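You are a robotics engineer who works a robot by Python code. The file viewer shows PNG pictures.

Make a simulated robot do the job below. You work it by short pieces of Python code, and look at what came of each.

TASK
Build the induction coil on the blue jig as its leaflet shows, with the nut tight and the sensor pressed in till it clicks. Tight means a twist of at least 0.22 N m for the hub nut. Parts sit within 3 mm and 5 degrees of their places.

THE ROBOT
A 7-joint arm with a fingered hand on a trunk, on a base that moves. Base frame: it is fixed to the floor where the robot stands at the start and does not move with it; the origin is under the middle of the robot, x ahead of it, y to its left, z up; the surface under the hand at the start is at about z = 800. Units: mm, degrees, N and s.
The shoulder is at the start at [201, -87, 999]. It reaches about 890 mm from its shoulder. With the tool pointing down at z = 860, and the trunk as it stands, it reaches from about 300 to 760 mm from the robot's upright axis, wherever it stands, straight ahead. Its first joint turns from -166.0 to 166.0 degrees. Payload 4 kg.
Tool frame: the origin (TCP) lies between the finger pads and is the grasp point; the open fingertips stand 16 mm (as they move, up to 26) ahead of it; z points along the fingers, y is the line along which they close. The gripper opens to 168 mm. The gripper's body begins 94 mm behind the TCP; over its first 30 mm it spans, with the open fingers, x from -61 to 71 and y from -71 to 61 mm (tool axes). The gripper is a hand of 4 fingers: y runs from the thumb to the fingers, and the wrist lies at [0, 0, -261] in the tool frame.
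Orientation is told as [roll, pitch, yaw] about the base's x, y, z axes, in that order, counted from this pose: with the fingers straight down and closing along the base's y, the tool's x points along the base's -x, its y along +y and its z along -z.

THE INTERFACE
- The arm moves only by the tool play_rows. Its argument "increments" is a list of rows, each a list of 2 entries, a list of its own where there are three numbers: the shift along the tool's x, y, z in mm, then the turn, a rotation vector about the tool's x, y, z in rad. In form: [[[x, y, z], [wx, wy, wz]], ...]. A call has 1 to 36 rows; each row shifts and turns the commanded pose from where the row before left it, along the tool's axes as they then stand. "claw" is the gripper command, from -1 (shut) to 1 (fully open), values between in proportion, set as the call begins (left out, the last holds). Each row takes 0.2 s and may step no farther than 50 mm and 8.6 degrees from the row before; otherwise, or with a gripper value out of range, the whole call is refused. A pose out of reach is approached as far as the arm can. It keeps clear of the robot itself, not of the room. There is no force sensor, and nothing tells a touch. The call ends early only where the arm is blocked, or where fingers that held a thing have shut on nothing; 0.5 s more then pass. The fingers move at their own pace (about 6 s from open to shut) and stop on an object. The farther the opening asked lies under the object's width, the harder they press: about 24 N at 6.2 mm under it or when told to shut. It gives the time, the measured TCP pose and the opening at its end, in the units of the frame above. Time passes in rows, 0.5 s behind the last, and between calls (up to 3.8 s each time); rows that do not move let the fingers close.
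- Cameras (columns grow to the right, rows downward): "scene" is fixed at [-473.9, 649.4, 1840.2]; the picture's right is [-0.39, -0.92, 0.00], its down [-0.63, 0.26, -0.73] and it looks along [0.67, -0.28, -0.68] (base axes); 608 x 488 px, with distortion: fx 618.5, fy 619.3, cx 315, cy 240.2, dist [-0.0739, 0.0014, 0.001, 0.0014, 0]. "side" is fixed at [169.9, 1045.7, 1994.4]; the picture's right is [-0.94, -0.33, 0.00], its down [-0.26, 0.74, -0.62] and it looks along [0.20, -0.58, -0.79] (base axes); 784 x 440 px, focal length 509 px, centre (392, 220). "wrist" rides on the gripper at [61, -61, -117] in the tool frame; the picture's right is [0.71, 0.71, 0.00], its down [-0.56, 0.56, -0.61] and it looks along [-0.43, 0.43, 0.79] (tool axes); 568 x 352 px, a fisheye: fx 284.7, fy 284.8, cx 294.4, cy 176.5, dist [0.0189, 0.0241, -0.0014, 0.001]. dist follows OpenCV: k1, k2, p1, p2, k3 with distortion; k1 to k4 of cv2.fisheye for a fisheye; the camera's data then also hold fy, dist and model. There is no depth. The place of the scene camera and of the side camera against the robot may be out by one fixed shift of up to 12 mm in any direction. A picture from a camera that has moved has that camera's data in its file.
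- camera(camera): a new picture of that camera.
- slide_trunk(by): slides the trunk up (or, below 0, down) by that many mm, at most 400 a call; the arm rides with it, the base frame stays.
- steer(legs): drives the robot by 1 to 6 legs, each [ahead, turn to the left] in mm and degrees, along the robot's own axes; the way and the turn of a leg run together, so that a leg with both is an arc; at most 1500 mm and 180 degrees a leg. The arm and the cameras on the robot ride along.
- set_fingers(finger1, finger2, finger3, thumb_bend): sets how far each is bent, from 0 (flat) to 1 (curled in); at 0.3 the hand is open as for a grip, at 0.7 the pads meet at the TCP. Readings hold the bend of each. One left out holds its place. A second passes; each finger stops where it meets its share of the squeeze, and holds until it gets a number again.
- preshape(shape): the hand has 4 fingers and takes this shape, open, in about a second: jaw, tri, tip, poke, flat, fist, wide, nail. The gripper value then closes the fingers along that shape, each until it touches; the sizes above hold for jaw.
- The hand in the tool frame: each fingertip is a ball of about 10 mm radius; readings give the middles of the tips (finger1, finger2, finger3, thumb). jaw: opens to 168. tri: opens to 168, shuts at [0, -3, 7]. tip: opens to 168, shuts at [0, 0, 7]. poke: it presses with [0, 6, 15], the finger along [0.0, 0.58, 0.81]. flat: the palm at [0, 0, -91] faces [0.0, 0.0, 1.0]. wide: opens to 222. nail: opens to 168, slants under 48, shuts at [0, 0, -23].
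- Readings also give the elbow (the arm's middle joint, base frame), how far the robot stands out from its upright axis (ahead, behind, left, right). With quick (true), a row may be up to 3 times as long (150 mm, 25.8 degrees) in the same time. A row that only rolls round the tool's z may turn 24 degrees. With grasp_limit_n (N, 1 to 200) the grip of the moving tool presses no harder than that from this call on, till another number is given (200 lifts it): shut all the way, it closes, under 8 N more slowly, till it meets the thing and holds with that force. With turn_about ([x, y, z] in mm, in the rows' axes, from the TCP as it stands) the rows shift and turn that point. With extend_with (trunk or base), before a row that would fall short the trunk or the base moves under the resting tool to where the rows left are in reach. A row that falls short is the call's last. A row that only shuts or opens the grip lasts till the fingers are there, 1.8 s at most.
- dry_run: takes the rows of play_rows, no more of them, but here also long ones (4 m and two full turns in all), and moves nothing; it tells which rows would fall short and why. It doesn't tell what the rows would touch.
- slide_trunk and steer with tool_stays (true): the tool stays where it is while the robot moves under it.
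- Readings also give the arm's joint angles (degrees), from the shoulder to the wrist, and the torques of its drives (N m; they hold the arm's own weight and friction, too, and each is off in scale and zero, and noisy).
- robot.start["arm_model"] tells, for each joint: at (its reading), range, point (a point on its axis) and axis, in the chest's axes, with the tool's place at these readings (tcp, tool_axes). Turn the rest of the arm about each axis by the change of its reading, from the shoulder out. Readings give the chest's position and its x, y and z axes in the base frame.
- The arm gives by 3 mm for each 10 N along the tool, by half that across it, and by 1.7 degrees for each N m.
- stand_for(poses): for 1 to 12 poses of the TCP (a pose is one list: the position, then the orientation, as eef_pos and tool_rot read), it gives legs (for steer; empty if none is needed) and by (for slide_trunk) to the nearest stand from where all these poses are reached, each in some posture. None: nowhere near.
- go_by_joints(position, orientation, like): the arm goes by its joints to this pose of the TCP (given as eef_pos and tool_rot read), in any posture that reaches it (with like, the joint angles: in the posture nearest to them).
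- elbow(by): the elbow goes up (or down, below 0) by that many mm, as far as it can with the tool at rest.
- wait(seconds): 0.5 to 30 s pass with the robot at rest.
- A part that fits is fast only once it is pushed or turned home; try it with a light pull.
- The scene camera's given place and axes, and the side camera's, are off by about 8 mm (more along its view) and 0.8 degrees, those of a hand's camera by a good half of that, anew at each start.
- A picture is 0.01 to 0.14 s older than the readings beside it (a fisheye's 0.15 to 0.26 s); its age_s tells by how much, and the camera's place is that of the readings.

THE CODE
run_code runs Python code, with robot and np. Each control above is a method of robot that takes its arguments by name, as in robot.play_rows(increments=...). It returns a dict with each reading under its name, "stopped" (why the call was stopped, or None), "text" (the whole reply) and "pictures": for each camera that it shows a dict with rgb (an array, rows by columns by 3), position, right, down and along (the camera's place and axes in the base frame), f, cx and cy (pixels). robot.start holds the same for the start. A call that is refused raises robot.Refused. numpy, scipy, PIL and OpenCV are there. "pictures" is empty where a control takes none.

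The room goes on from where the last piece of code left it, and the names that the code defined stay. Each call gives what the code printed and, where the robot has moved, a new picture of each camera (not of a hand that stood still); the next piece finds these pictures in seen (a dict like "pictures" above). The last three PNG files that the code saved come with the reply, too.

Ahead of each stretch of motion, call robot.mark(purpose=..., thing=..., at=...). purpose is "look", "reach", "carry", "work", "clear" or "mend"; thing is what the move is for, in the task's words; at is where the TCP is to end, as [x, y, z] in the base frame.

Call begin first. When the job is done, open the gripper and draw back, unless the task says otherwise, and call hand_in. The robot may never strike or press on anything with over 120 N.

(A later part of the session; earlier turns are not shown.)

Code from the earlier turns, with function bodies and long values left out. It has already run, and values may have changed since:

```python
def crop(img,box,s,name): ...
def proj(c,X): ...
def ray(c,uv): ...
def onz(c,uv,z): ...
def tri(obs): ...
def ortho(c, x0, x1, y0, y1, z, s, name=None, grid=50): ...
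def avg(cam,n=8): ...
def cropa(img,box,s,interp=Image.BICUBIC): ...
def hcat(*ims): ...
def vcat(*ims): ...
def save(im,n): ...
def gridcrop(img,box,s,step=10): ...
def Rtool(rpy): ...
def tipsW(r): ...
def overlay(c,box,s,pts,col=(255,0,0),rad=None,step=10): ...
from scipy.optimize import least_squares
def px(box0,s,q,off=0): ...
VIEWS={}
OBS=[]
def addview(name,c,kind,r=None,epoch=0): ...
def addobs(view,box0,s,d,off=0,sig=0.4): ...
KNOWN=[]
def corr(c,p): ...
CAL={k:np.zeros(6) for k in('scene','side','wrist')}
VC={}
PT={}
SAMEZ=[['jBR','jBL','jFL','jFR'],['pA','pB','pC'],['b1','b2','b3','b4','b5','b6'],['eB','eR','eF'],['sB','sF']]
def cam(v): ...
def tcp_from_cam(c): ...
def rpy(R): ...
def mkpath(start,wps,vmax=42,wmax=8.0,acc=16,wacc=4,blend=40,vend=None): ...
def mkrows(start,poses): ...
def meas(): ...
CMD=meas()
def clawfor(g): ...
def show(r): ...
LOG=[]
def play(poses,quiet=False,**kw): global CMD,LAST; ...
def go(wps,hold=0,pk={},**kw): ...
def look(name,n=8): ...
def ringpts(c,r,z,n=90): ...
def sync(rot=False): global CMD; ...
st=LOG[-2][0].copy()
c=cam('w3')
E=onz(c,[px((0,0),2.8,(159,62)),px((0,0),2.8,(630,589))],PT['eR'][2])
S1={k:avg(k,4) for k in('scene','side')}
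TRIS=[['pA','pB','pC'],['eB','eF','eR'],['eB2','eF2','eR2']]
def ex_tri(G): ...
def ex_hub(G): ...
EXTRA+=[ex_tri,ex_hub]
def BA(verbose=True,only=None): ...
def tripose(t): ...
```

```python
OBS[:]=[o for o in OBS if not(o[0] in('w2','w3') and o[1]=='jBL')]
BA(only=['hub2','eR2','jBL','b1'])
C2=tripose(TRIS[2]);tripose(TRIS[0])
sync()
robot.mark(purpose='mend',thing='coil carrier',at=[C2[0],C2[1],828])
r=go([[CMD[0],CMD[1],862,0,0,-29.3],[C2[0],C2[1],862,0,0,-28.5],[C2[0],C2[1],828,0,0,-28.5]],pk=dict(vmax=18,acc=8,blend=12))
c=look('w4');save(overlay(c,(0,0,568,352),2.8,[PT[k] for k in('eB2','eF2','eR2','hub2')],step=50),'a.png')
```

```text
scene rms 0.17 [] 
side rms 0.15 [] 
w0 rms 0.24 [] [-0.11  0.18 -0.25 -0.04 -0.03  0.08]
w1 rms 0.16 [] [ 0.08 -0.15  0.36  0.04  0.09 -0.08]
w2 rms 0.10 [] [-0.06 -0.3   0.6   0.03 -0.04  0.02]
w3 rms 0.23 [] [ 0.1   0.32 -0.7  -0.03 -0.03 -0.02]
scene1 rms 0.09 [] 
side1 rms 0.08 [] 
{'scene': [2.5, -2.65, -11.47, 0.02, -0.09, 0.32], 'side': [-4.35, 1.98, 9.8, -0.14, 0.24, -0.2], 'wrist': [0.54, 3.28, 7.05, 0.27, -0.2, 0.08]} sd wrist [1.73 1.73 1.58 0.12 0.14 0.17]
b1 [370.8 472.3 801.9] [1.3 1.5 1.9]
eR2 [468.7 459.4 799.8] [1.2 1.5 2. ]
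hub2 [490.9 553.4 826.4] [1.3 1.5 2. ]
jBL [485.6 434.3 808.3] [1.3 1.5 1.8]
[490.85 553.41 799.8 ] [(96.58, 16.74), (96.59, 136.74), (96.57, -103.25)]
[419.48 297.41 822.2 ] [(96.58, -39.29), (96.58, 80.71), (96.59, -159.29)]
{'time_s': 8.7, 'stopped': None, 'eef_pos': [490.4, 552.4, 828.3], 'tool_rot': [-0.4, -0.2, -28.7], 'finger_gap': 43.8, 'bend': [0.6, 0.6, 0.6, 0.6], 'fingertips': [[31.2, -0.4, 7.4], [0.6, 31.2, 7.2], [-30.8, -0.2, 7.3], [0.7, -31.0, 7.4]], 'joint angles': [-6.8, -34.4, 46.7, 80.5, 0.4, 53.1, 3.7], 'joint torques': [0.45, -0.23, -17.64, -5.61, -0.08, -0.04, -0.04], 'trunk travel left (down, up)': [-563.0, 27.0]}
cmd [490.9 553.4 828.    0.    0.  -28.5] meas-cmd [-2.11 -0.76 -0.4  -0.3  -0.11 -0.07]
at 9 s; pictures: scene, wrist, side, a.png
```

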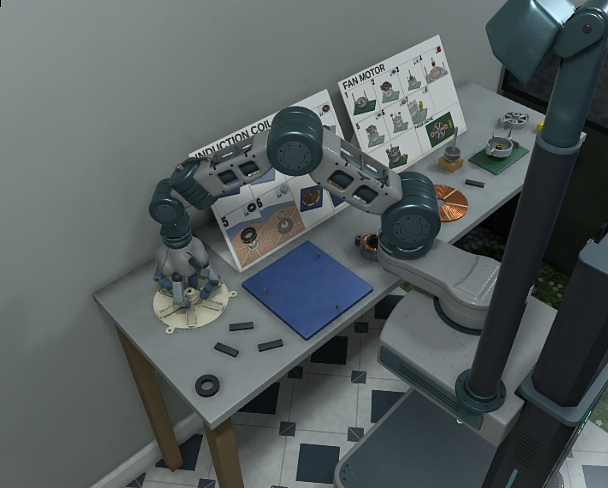

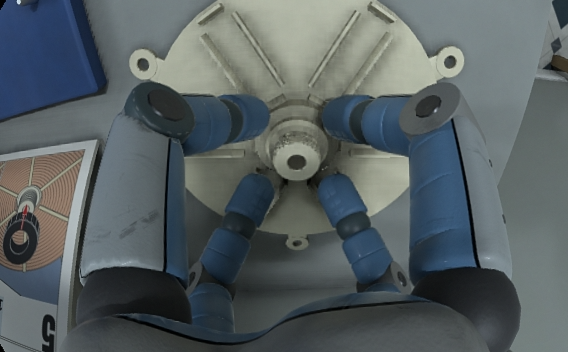

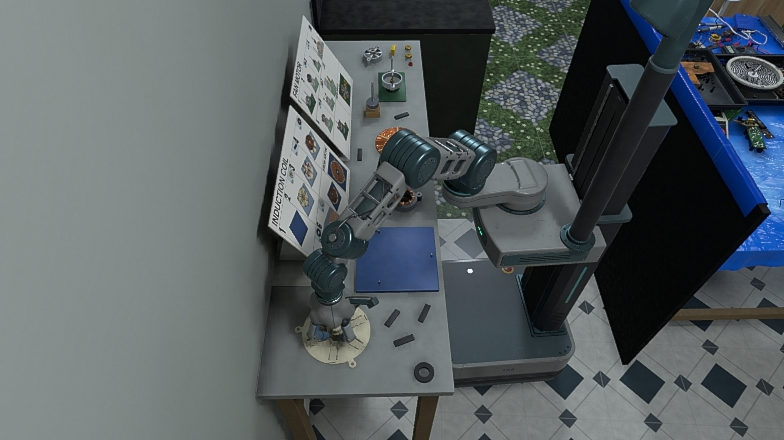

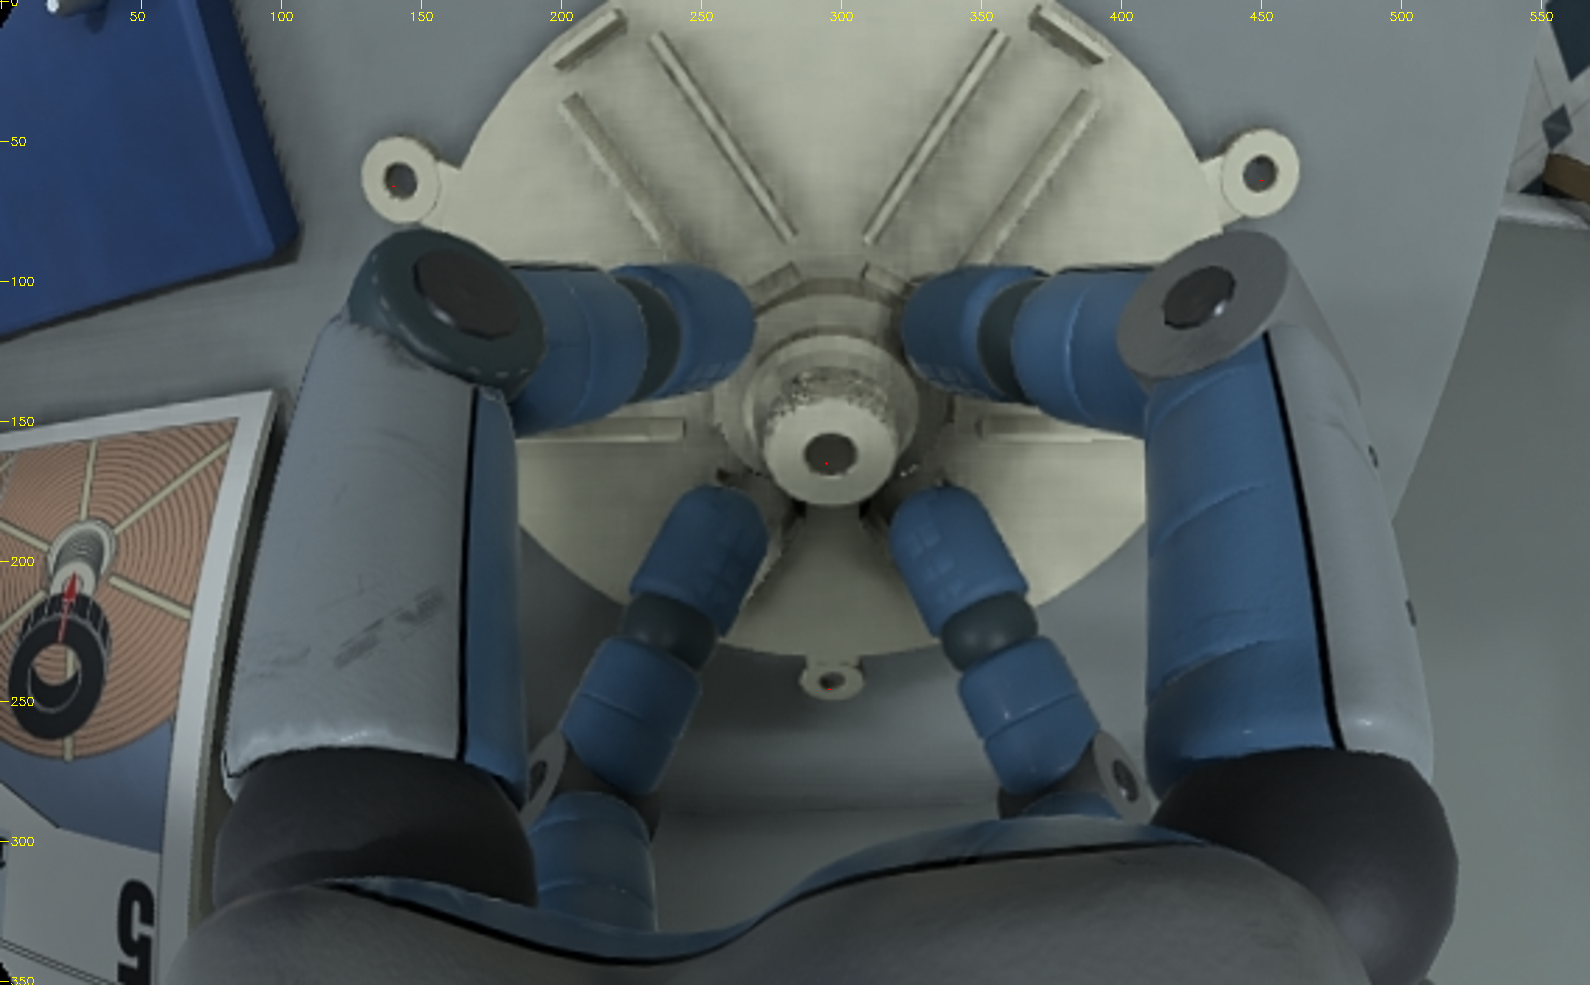

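```python
robot.mark(purpose='reach',thing='coil carrier',at=CMD[:3].tolist())
r=play([CMD]*2,claw=-1,grasp_limit_n=14)
c=look('w5');save(overlay(c,(0,0,568,352),2.8,[PT[k] for k in('eB2','eF2','eR2','hub2')],step=50),'a.png');print(c['age_s'])
```

```text
{'time_s': 10.5, 'stopped': None, 'eef_pos': [489.4, 552.4, 828.6], 'tool_rot': [-0.3, -0.1, -28.6], 'finger_gap': 26.2, 'bend': [0.64, 0.64, 0.64, 0.64], 'fingertips': [[23.9, -0.3, 6.7], [-0.3, 22.0, 6.3], [-21.8, 0.3, 6.0], [0.0, -22.8, 7.2]], 'joint angles': [-6.8, -34.4, 46.5, 80.5, 0.3, 53.2, 3.8], 'joint torques': [0.61, 0.26, -16.11, -5.32, 0.17, -0.02, 0.0], 'trunk travel left (down, up)': [-563.0, 27.0]}
cmd [490.9 553.4 828.    0.    0.  -28.5] meas-cmd [-2.13 -0.84 -0.29 -0.24 -0.15 -0.17]
0.258
at 10 s; pictures: scene, wrist, side, a.png
```

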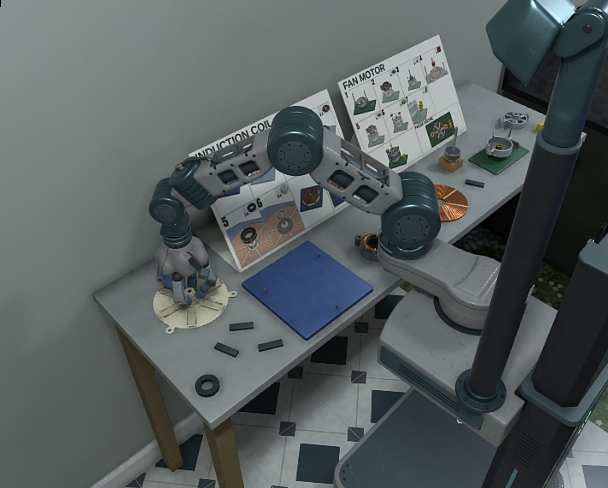

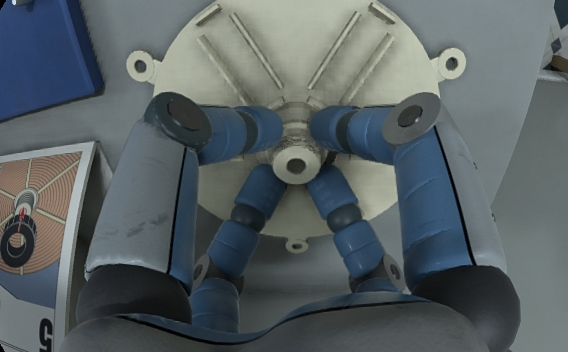

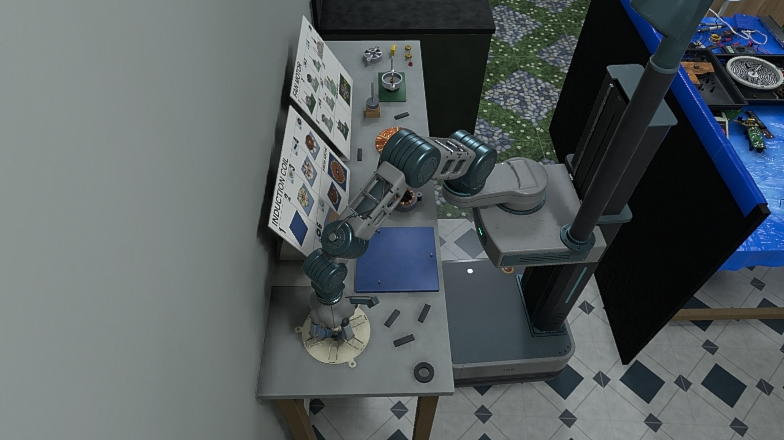

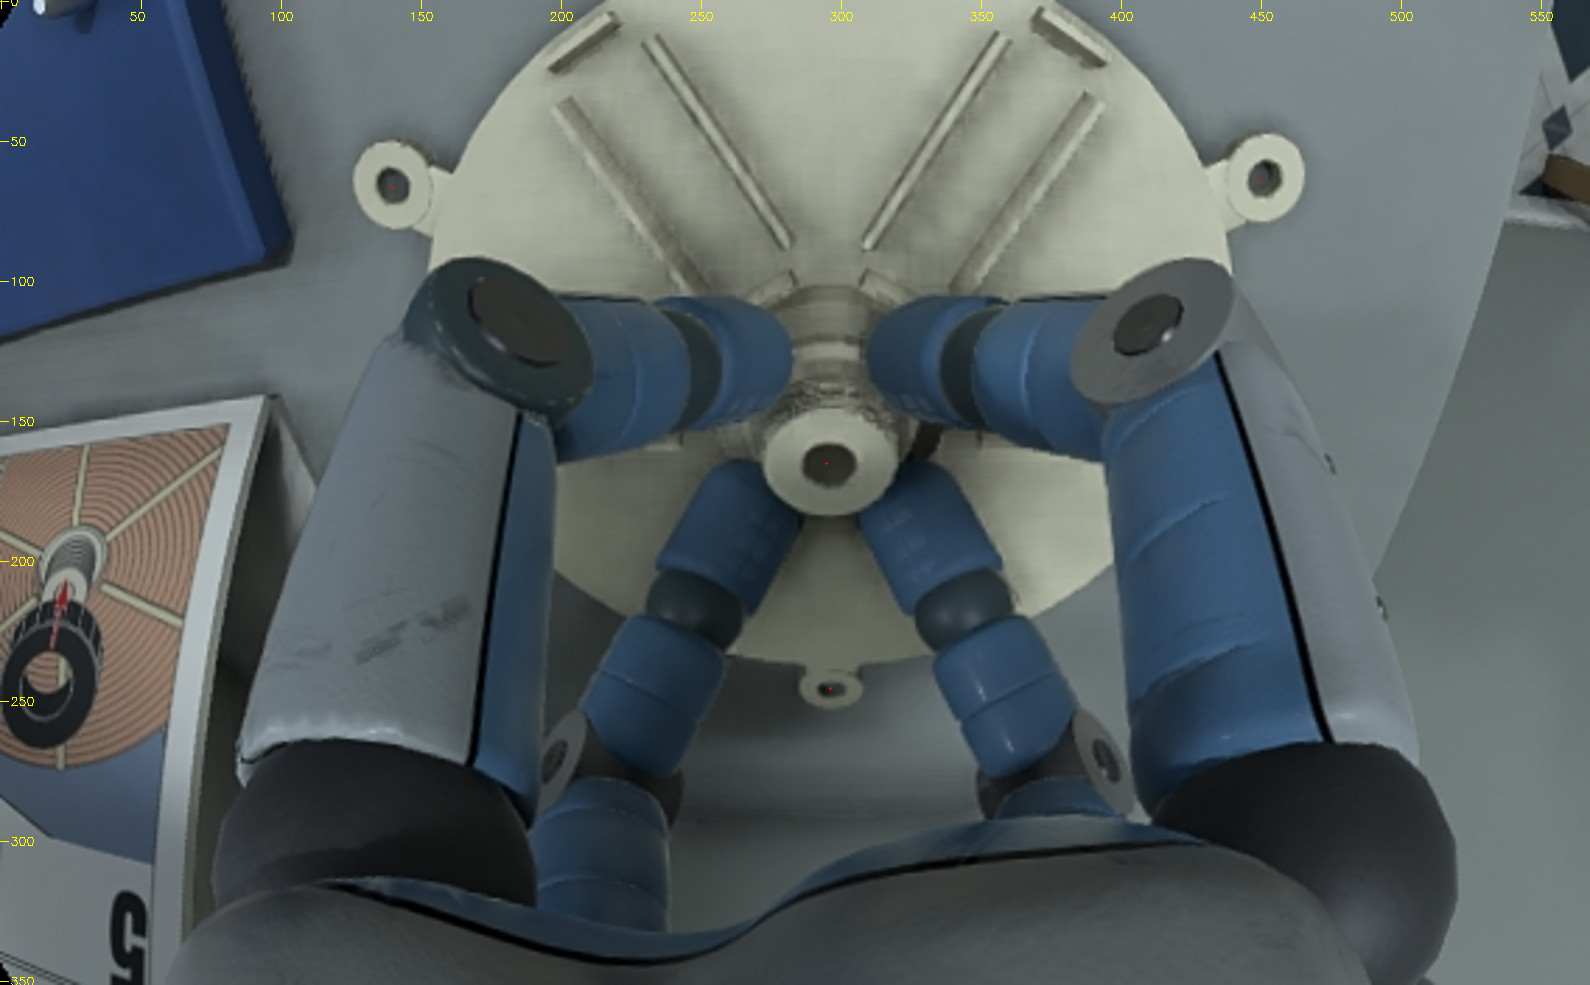

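```python
for v in('w2','w3'): VIEWS[v]['loose']=np.array([2,4,5,1,1,1])
VIEWS['w1']['loose']=2
addobs('w5',(0,0),2.8,dict(eR2=(393,185.5),eF2=(1265,178),eB2=(831,689),hub2=(829,465)),sig=0.6)
BA(only=['hub2','eR2','jBL','b1'])
C2=tripose(TRIS[2]);Cj=tripose(TRIS[0])
sync()
robot.mark(purpose='carry',thing='coil carrier',at=[Cj[0],Cj[1],838])
r=go([[CMD[0],CMD[1],878,0,0,-28.5],[422,487,884,0,0,-8],[Cj[0],Cj[1],884,0,0,35.7],[Cj[0],Cj[1],862,0,0,35.7]],pk=dict(vmax=34,acc=9,blend=30),hold=2)
c=look('w6');save(overlay(c,(0,0,568,352),2.8,[PT[k] for k in('pA','pB','pC')],step=50),'a.png');print(c['age_s'])
```

```text
scene rms 0.17 [] 
side rms 0.15 [] 
w0 rms 0.22 [] [-0.    0.19 -0.13 -0.03  0.    0.05]
w1 rms 0.13 [] [ 0.11 -0.32  0.82  0.05  0.14 -0.14]
w2 rms 0.10 [] [-0.09 -0.47  0.12  0.03 -0.04  0.  ]
w3 rms 0.04 [] [ 0.28  0.5  -2.13 -0.    0.   -0.  ]
scene1 rms 0.07 [] 
side1 rms 0.08 [] 
w5 rms 0.22 [] [-0.08 -0.06  0.05 -0.01 -0.01 -0.  ]
{'scene': [2.97, -3.17, -9.57, 0.01, -0.1, 0.31], 'side': [-4.33, 2.06, 12.25, -0.13, 0.25, -0.24], 'wrist': [-0.21, 2.96, 6.88, 0.22, -0.13, 0.14]} sd wrist [1.92 1.76 1.72 0.12 0.14 0.17]
b1 [370.5 471.8 802.8] [1.5 1.8 2. ]
eR2 [467.8 459.1 800.8] [1.4 1.7 2. ]
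hub2 [490.  552.9 827.4] [1.5 1.8 2.1]
jBL [485.  434.  809.1] [1.5 1.7 1.9]
[489.99 552.88 800.81] [(96.33, 16.7), (96.34, 136.71), (96.32, -103.29)]
[419.19 297.25 822.87] [(96.33, -39.25), (96.33, 80.75), (96.33, -159.25)]
{'time_s': 13.8, 'stopped': None, 'eef_pos': [421.2, 296.6, 863.7], 'tool_rot': [-0.1, 0.1, 35.6], 'finger_gap': 26.1, 'bend': [0.64, 0.64, 0.64, 0.64], 'fingertips': [[23.9, -0.3, 6.7], [-0.3, 22.0, 6.3], [-21.8, 0.3, 6.0], [-0.2, -21.1, 6.9]], 'joint angles': [23.6, -67.2, 7.9, 135.7, 0.1, 36.6, -57.8], 'joint torques': [-0.35, 0.11, -8.64, -5.01, 0.1, 0.13, 0.0], 'trunk travel left (down, up)': [-563.0, 27.0]}
cmd [419.2 297.3 862.    0.    0.   35.7] meas-cmd [ 2.14  0.69  1.57 -0.2   0.21 -0.07]
0.24
at 14 s; pictures: scene, wrist, side, a.png
```

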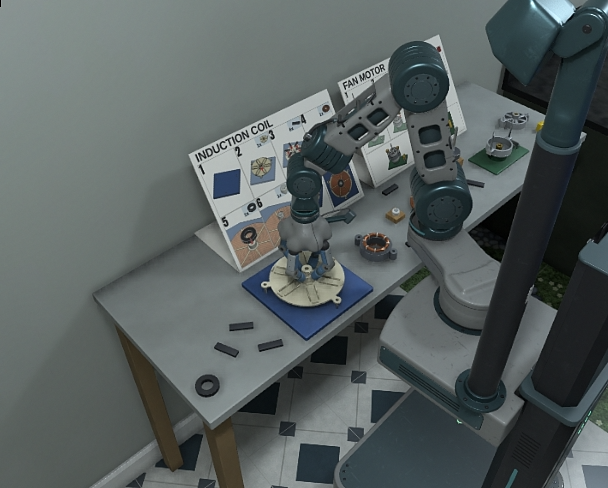

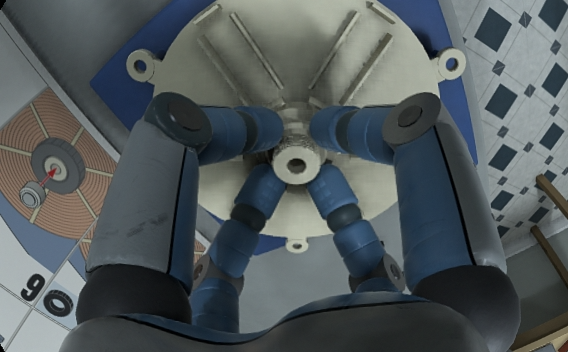

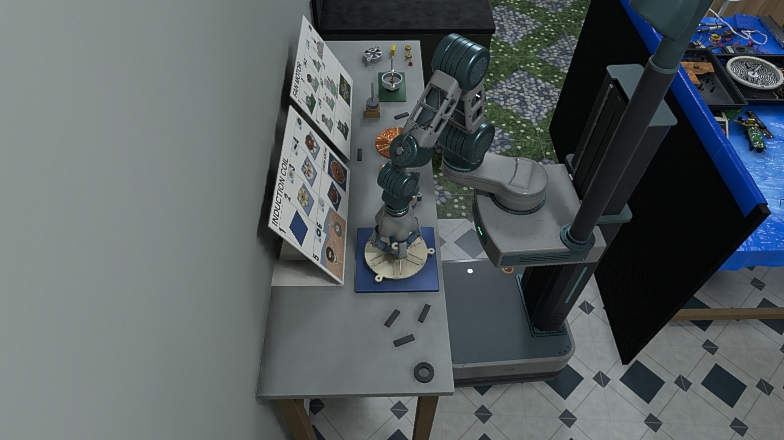

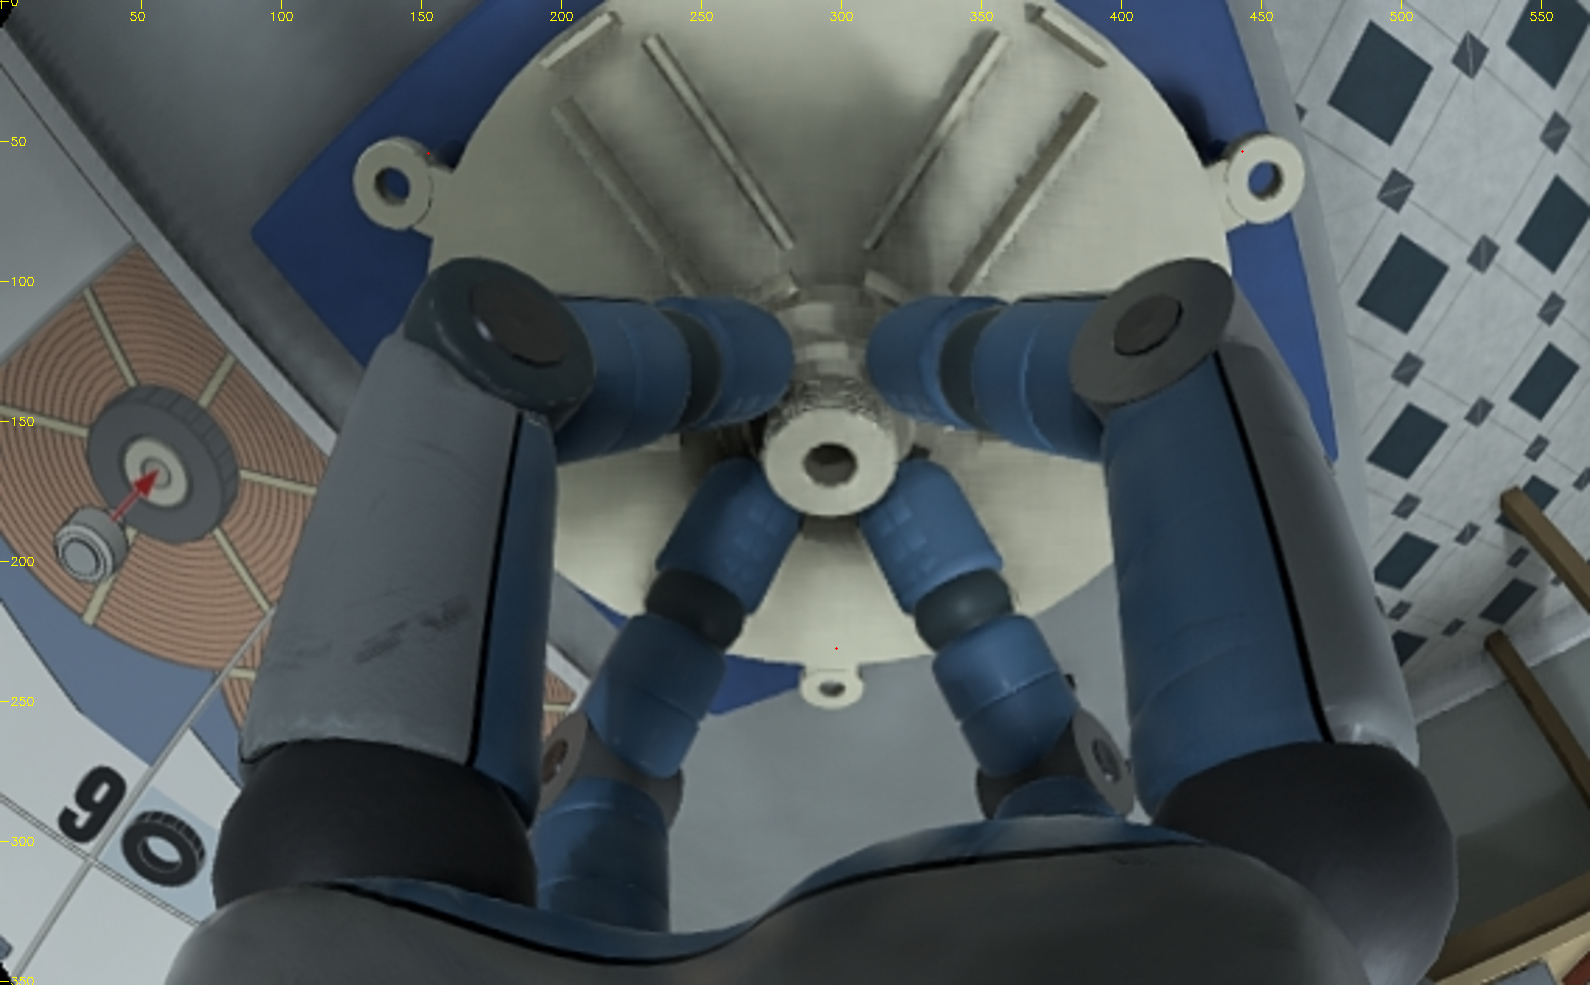

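```python
def rectpts(C,ang,L,W,z,n=40):
    a=np.radians(ang);u=np.array([np.cos(a),np.sin(a)]);v=np.array([-u[1],u[0]]);t=np.linspace(-.5,.5,n)[:,None]
    p=np.vstack([u*L/2+v*W*t,-u*L/2+v*W*t,v*W/2+u*L*t,-v*W/2+u*L*t])+np.asarray(C)[:2]
    return np.c_[p,np.full(len(p),z)]
c=cam('w6');zj=PT['jBL'][2]
pts=np.vstack([rectpts(Cj,20.75,220,210,zj-0.7,60)]+[ringpts(PT[k],2.75,z,16) for k in TRIS[0] for z in(zj,zj+11)]+[PT[k] for k in TRIS[0]])
save(hcat(overlay(c,(80,0,200,135),6,pts),overlay(c,(400,0,490,175),6,pts)),'a.png')
save(overlay(c,(190,195,400,265),6,pts),'b.png')
S2={k:avg(k,4) for k in('scene','side')}
save(hcat(overlay(corr(S2['scene'],CAL['scene']),(235,235,380,345),6,pts),overlay(corr(S2['side'],CAL['side']),(350,215,450,300),7,pts)),'c.png')
# carrier in the hand, from w5
def toTool(v,X):
    c=cam(v);A=np.array([c['right'],c['down'],c['along']]).T;return (np.asarray(X)-c['position'])@A
def fromCam(c,Xc):
    A=np.array([c['right'],c['down'],c['along']]).T;return c['position']+Xc@A.T
EC=toTool('w5',[PT[k] for k in('eR2','eB2','eF2')])
print(proj(c,fromCam(c,EC))*2.8+1.4)
print(fromCam(c,EC)-np.array([PT[k] for k in TRIS[0]]))
```

```text
[[ 392.57250254  185.53043139]
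 [ 831.66947164  689.48311087]
 [1264.68337277  178.78092557]]
[[ 2.44841687  2.2608003  13.63439377]
 [ 1.73247007  1.97478467 13.48865553]
 [ 2.32823398  1.47932605 14.4834128 ]]
at 14 s; pictures: a.png, b.png, c.png
```

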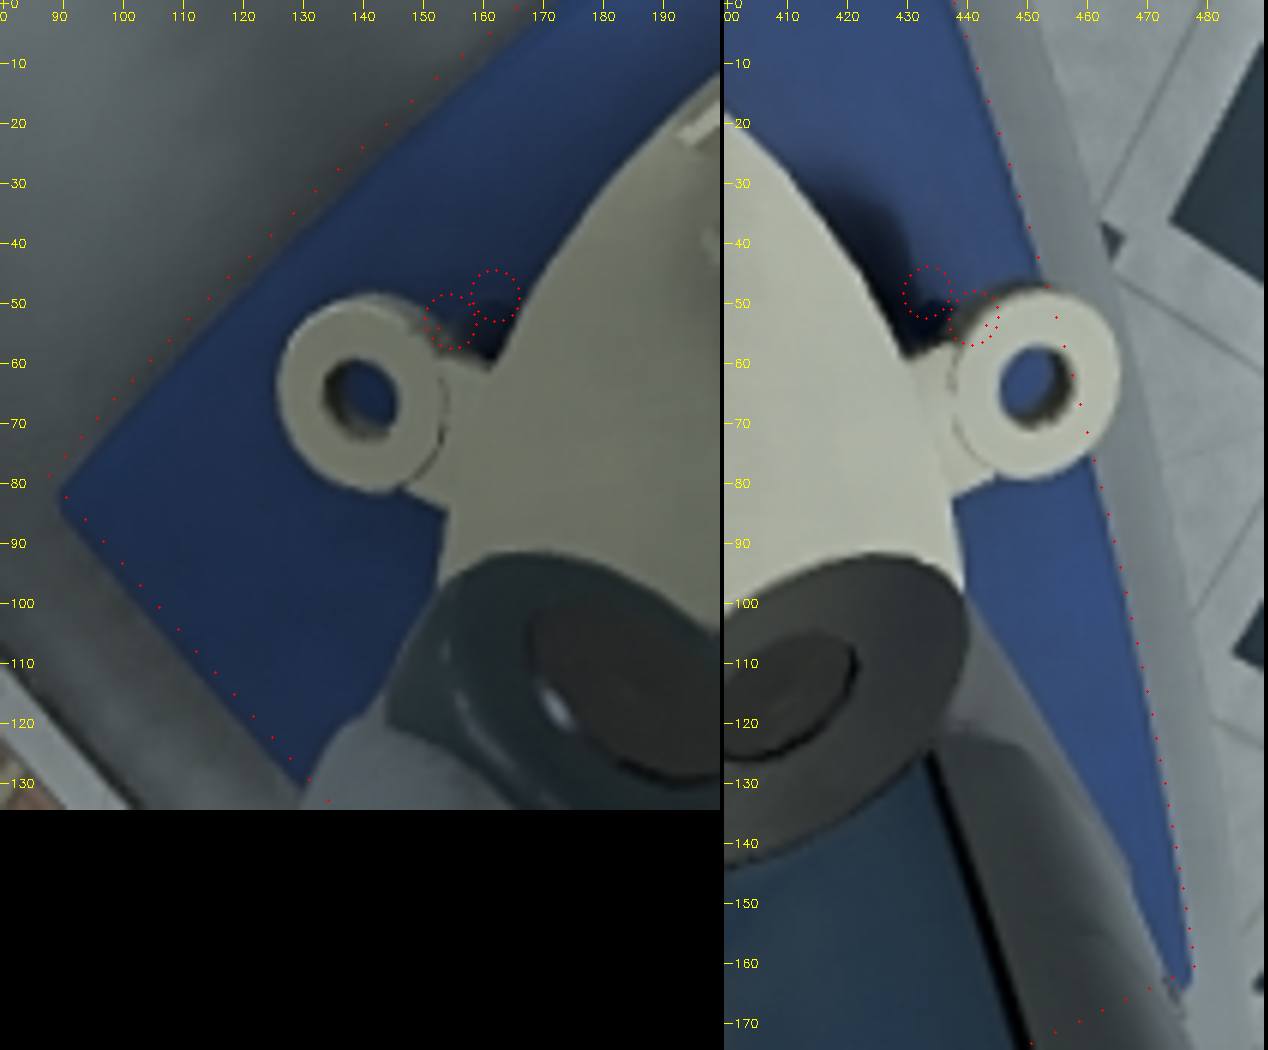

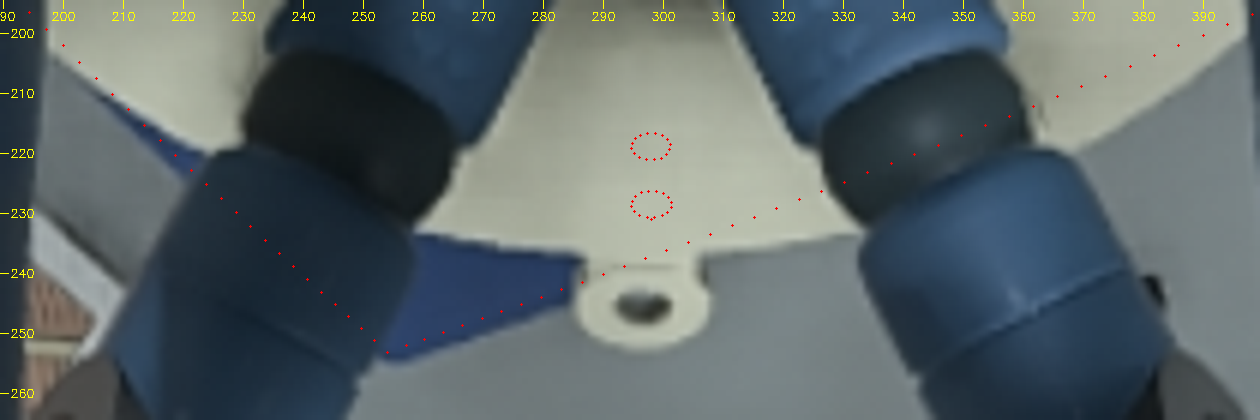

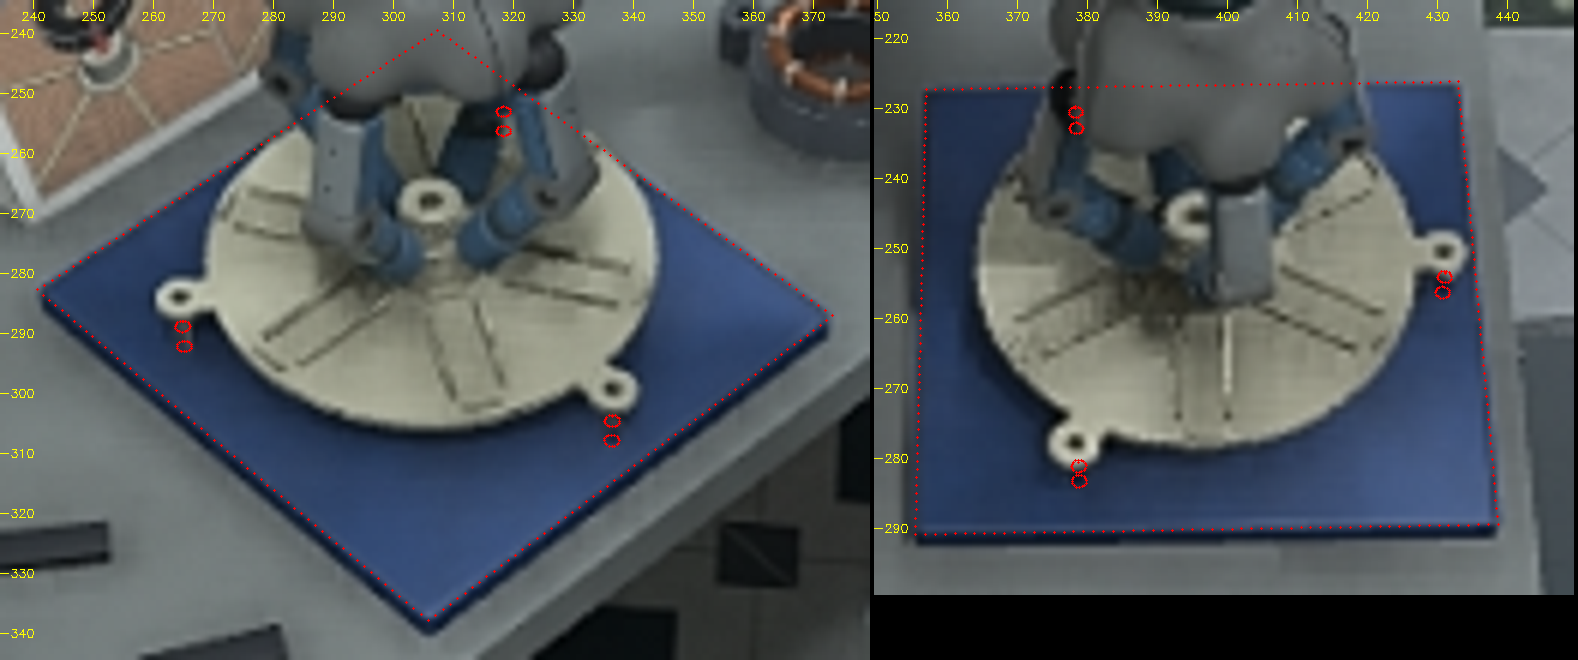

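```python
from scipy.ndimage import map_coordinates,gaussian_filter,gaussian_filter1d
def edge_find(c,G,Pin,Nout,rng=6,sign=None,step=.1):
    """Pin: 3D model points, Nout: outward normals. returns image points of strongest edge along the normal, strength, image normal"""
    p=proj(c,Pin);tan=np.cross(Nout,[0,0,1.]);t=proj(c,Pin+tan*.2)-p;t/=np.linalg.norm(t,axis=1)[:,None]
    n=np.c_[-t[:,1],t[:,0]];n*=np.sign(((proj(c,Pin+Nout*.2)-p)*n).sum(1))[:,None]
    s=np.arange(-rng,rng+1e-9,step);pr=0
    for o in(-1,0,1):
        q=p[:,None]+n[:,None]*s[None,:,None]+o*t[:,None]
        pr=pr+map_coordinates(G,[q[...,1],q[...,0]],order=1,mode='nearest')/3
    d=gaussian_filter1d(pr,.6/step,axis=1,order=1,mode='nearest')/step
    d=np.abs(d) if sign is None else d*sign
    k=d.argmax(1);return p+n*s[k][:,None],d.max(1),n
def rectPN(x,y,ang,L,W,z,n=40,m=.47):
    a=np.radians(ang);u=np.array([np.cos(a),np.sin(a),0]);v=np.array([-u[1],u[0],0]);t=np.linspace(-m,m,n)[:,None]
    P=np.vstack([u*L/2+v*W*t,-u*L/2+v*W*t,v*W/2+u*L*t,-v*W/2+u*L*t])+[x,y,z]
    N=np.repeat([u,-u,v,-v],n,0);return P,N
def samp(c,p): 
    im=np.asarray(c['rgb'],float);return np.stack([map_coordinates(im[...,k],[p[:,1],p[:,0]],order=1,mode='constant') for k in range(3)],1)
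def jig_edges(c,x):
    im=np.asarray(c['rgb'],float);G=im[...,0]+im[...,1]
    P,N=rectPN(*x,n=120,m=.485);q,s,n=edge_find(c,G,P,N,5,1)
    a=samp(c,q-3*n);b=samp(c,q+4*n)
    ok=(a[:,2]>a[:,0]*1.7)&(np.abs(b[:,2]-b[:,1])<6)&(b[:,1]>55)&(b[:,2]>b[:,0])&(s>8)
    return q,n,ok
x0=np.array([Cj[0],Cj[1],20.75,220,210,zj-.7])
for v in('w0','w1','w6'):
    c=cam(v);q,n,ok=jig_edges(c,x0)
    for free in([0,1,2,3,4],):
        def f(y):
            x=x0.copy();x[free]=y;return ((proj(c,rectPN(*x,n=120,m=.485)[0])-q)*n).sum(1)[ok]
        s=least_squares(f,x0[free],loss='soft_l1',f_scale=.4);print(v,ok.reshape(4,-1).sum(1),s.x.round(2),np.std(s.fun).round(2))
def darkc(c,uv,r=1.8):
    G=np.asarray(c['rgb'],float).mean(2);u=np.array(uv,float)
    t=np.linspace(0,2*np.pi,24,endpoint=False)
    from scipy.optimize import minimize
    Gs=gaussian_filter(G,.7)
    s=minimize(lambda u:map_coordinates(Gs,[[u[1]],[u[0]]],order=3)[0],u,method='Nelder-Mead',options=dict(initial_simplex=[u,u+[.4,0],u+[0,.4]]));return s.x
cs,cd=corr(S2['scene'],CAL['scene']),corr(S2['side'],CAL['side'])
EW=fromCam(cam('w6'),EC)
for i,k in((1,'pB'),(2,'pC')):
    X,e=tri([(cc,darkc(cc,proj(cc,EW[i])[0])) for cc in(cs,cd)]);print(k,(X-PT[k]).round(2),e)
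```

```text
w0 [120 120 120  88] [419.21 296.17  20.78 222.9  213.82] 0.45
w1 [120  66 120  60] [419.83 296.09  20.81 221.23 213.75] 0.43
w6 [34 61 19 44] [419.44 300.47  20.7  222.19 211.53] 0.58
pB [ 1.12 -0.33 12.5 ] [0.1, 0.08]
pC [ 1.58 -0.28 13.36] [0.08, 0.06]
at 14 s; pictures: none, as the robot has not moved
```

```python
def rel(d): return CMD+np.array(d,float)
a=rel([-1.6,.4,-4,0,0,-.3]);b=a+[0,0,-10,0,0,0]
r=go([a,b],pk=dict(vmax=4,acc=3,blend=1),hold=2)
c=look('w7');save(hcat(gridcrop(c['rgb'],(110,30,190,100),9),gridcrop(c['rgb'],(405,30,485,100),9)),'a.png');save(gridcrop(c['rgb'],(255,210,335,270),9),'b.png')
```

```text
{'time_s': 15.3, 'stopped': None, 'eef_pos': [417.9, 297.6, 848.0], 'tool_rot': [-0.2, 0.0, 35.5], 'finger_gap': 26.1, 'bend': [0.64, 0.64, 0.64, 0.64], 'fingertips': [[23.9, -0.3, 6.7], [-0.3, 22.0, 6.3], [-21.8, 0.3, 6.0], [-0.2, -21.1, 6.9]], 'joint angles': [23.2, -67.2, 10.6, 136.6, 0.1, 33.0, -57.3], 'joint torques': [0.52, -0.42, -9.45, -4.36, -0.02, 0.03, -0.05], 'trunk travel left (down, up)': [-563.0, 27.0]}
cmd [417.6 297.7 848.    0.    0.   35.4] meas-cmd [-0.74  0.13 -0.44 -0.25  0.16  0.11]
at 15 s; pictures: scene, wrist, side, a.png, b.png
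```

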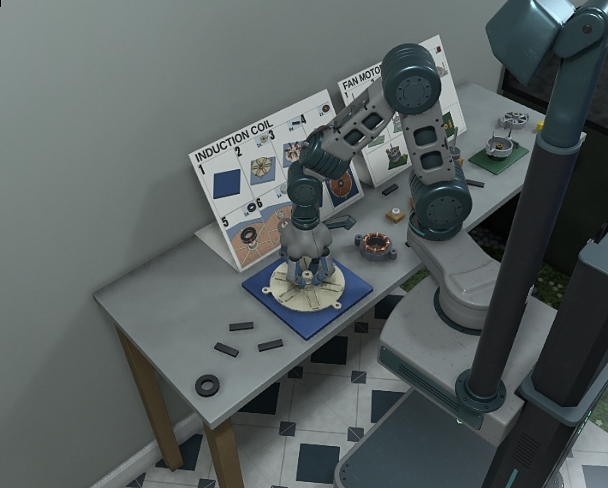

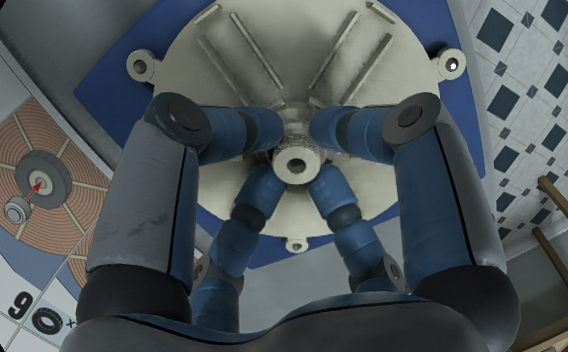

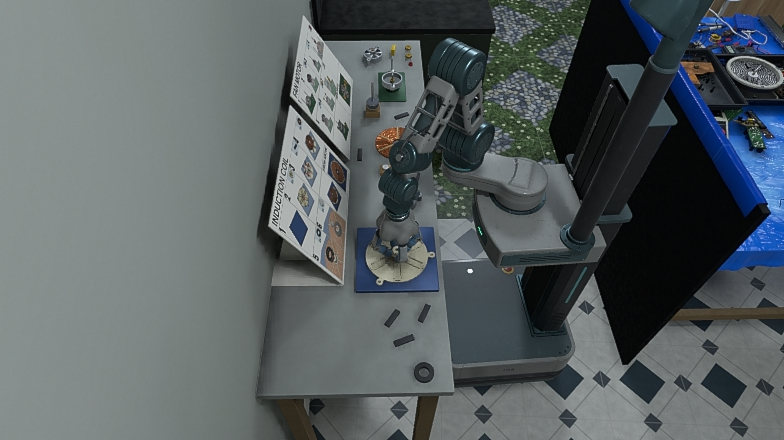

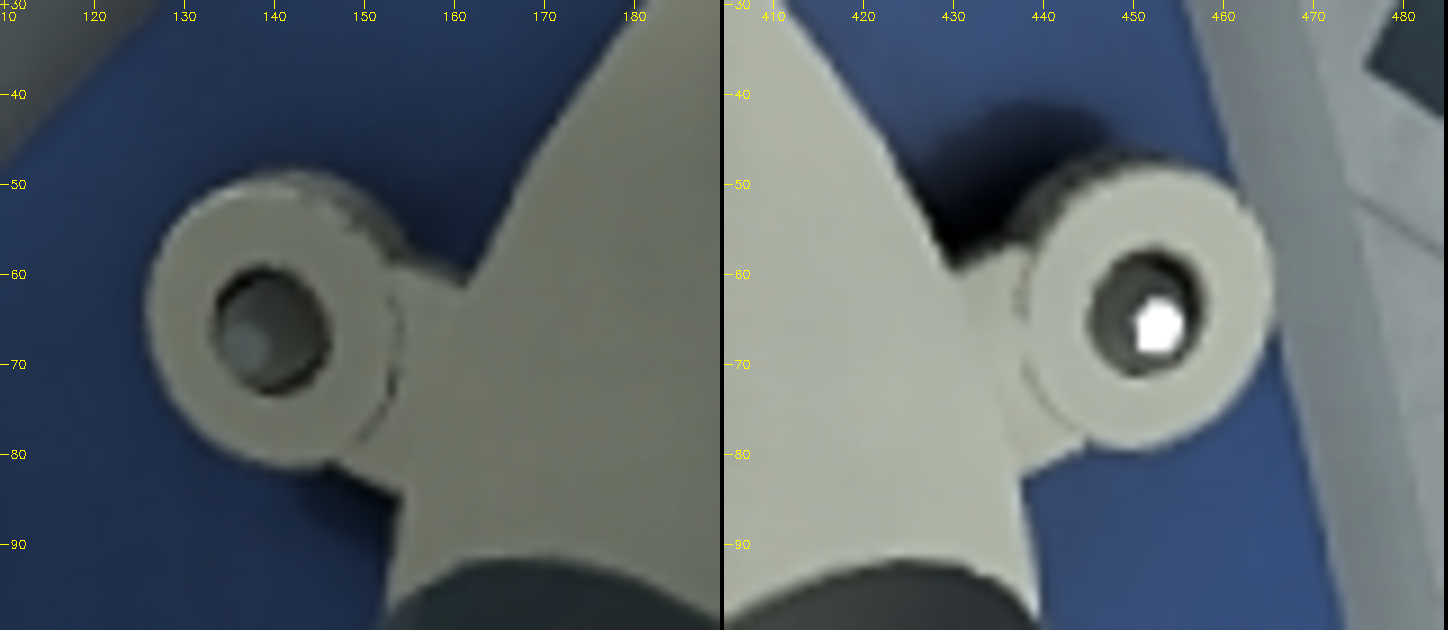

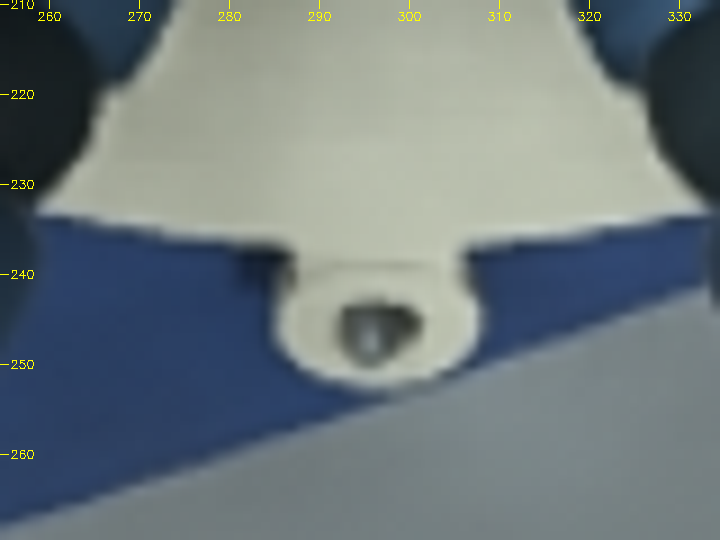

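```python
r=go([rel([.3,0,-9.6,0,0,0])],pk=dict(vmax=4,acc=3),hold=2)
c=look('w8');save(hcat(gridcrop(c['rgb'],(110,30,190,100),7),gridcrop(c['rgb'],(405,30,485,100),7),gridcrop(c['rgb'],(265,210,325,280),7)),'a.png')
```

```text
{'time_s': 16.6, 'stopped': None, 'eef_pos': [417.9, 298.0, 843.1], 'tool_rot': [-0.1, -0.1, 35.5], 'finger_gap': 26.2, 'bend': [0.64, 0.64, 0.64, 0.64], 'fingertips': [[23.9, -0.3, 6.7], [-0.3, 22.0, 6.3], [-21.8, 0.3, 6.0], [-0.2, -21.1, 6.9]], 'joint angles': [23.1, -67.1, 11.6, 136.7, 0.2, 31.7, -57.3], 'joint torques': [-0.09, -0.37, -7.02, -3.14, -0.07, -0.3, -0.02], 'trunk travel left (down, up)': [-563.0, 27.0]}
cmd [417.9 297.7 838.4   0.    0.   35.4] meas-cmd [ 1.36  1.19  3.65 -0.14  0.09  0.1 ]
at 17 s; pictures: scene, wrist, side, a.png
```

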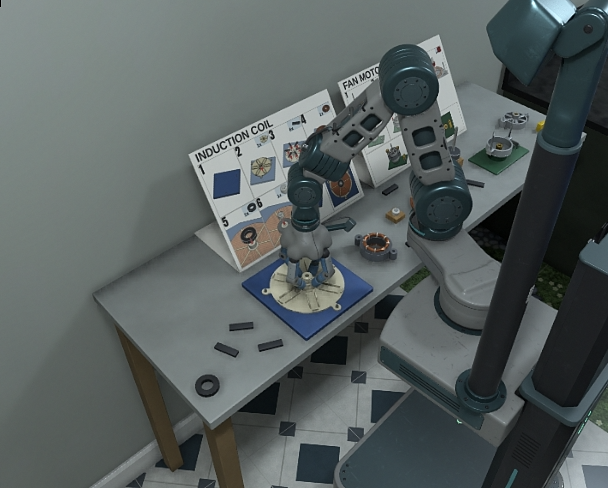

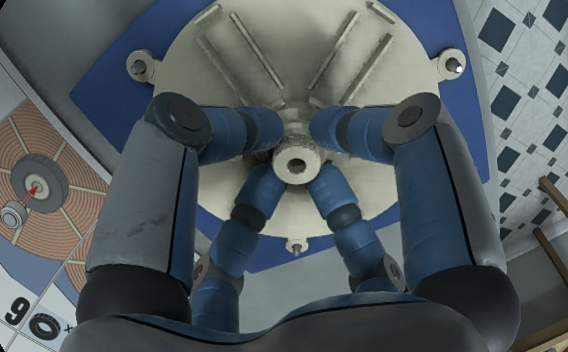

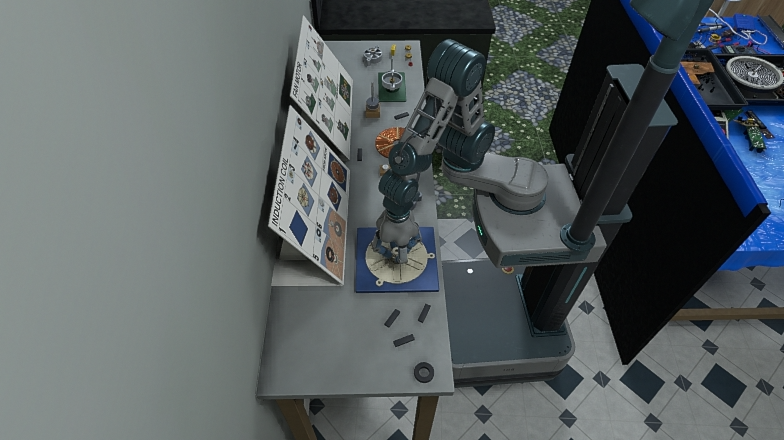

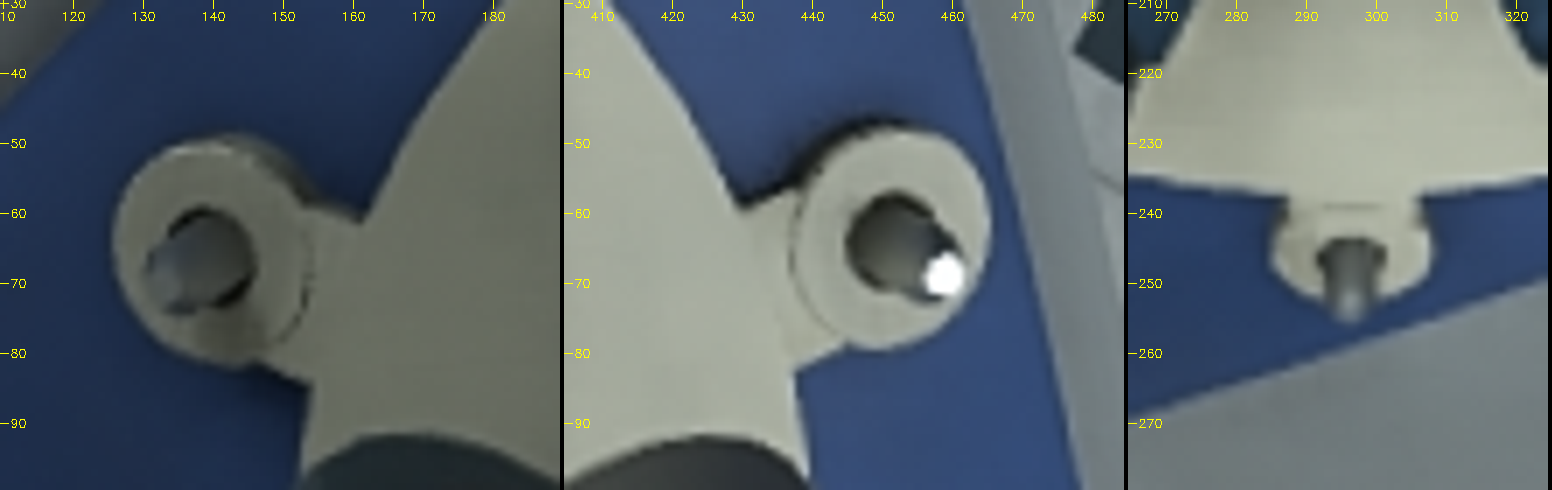

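```python
robot.mark(purpose='clear',thing='coil carrier',at=[CMD[0],CMD[1],895])
a=rel([0,0,3.5,0,0,0])
r=play([a,a,a]+list(mkpath(a,[[a[0],a[1],895,0,0,a[5]]],vmax=22,acc=9))+[[a[0],a[1],895,0,0,a[5]]],claw=clawfor(60))
c=look('w9');save(gridcrop(c['rgb'],(140,0,450,220),5),'a.png')
```

```text
{'time_s': 18.5, 'stopped': None, 'eef_pos': [419.0, 296.8, 896.0], 'tool_rot': [-0.1, 0.0, 35.5], 'finger_gap': 60.1, 'bend': [0.56, 0.56, 0.56, 0.56], 'fingertips': [[38.5, 0.7, 7.0], [-0.1, 40.7, 5.4], [-40.6, 0.6, 5.6], [-0.6, -40.7, 6.7]], 'joint angles': [23.2, -67.2, 2.0, 134.3, 0.1, 43.8, -57.4], 'joint torques': [-0.46, 0.06, -7.31, -5.34, -0.07, 0.07, -0.01], 'trunk travel left (down, up)': [-563.0, 27.0]}
cmd [417.9 297.7 895.    0.    0.   35.4] meas-cmd [ 1.57 -0.66  0.11 -0.14  0.13  0.12]
at 19 s; pictures: scene, wrist, side, a.png
```

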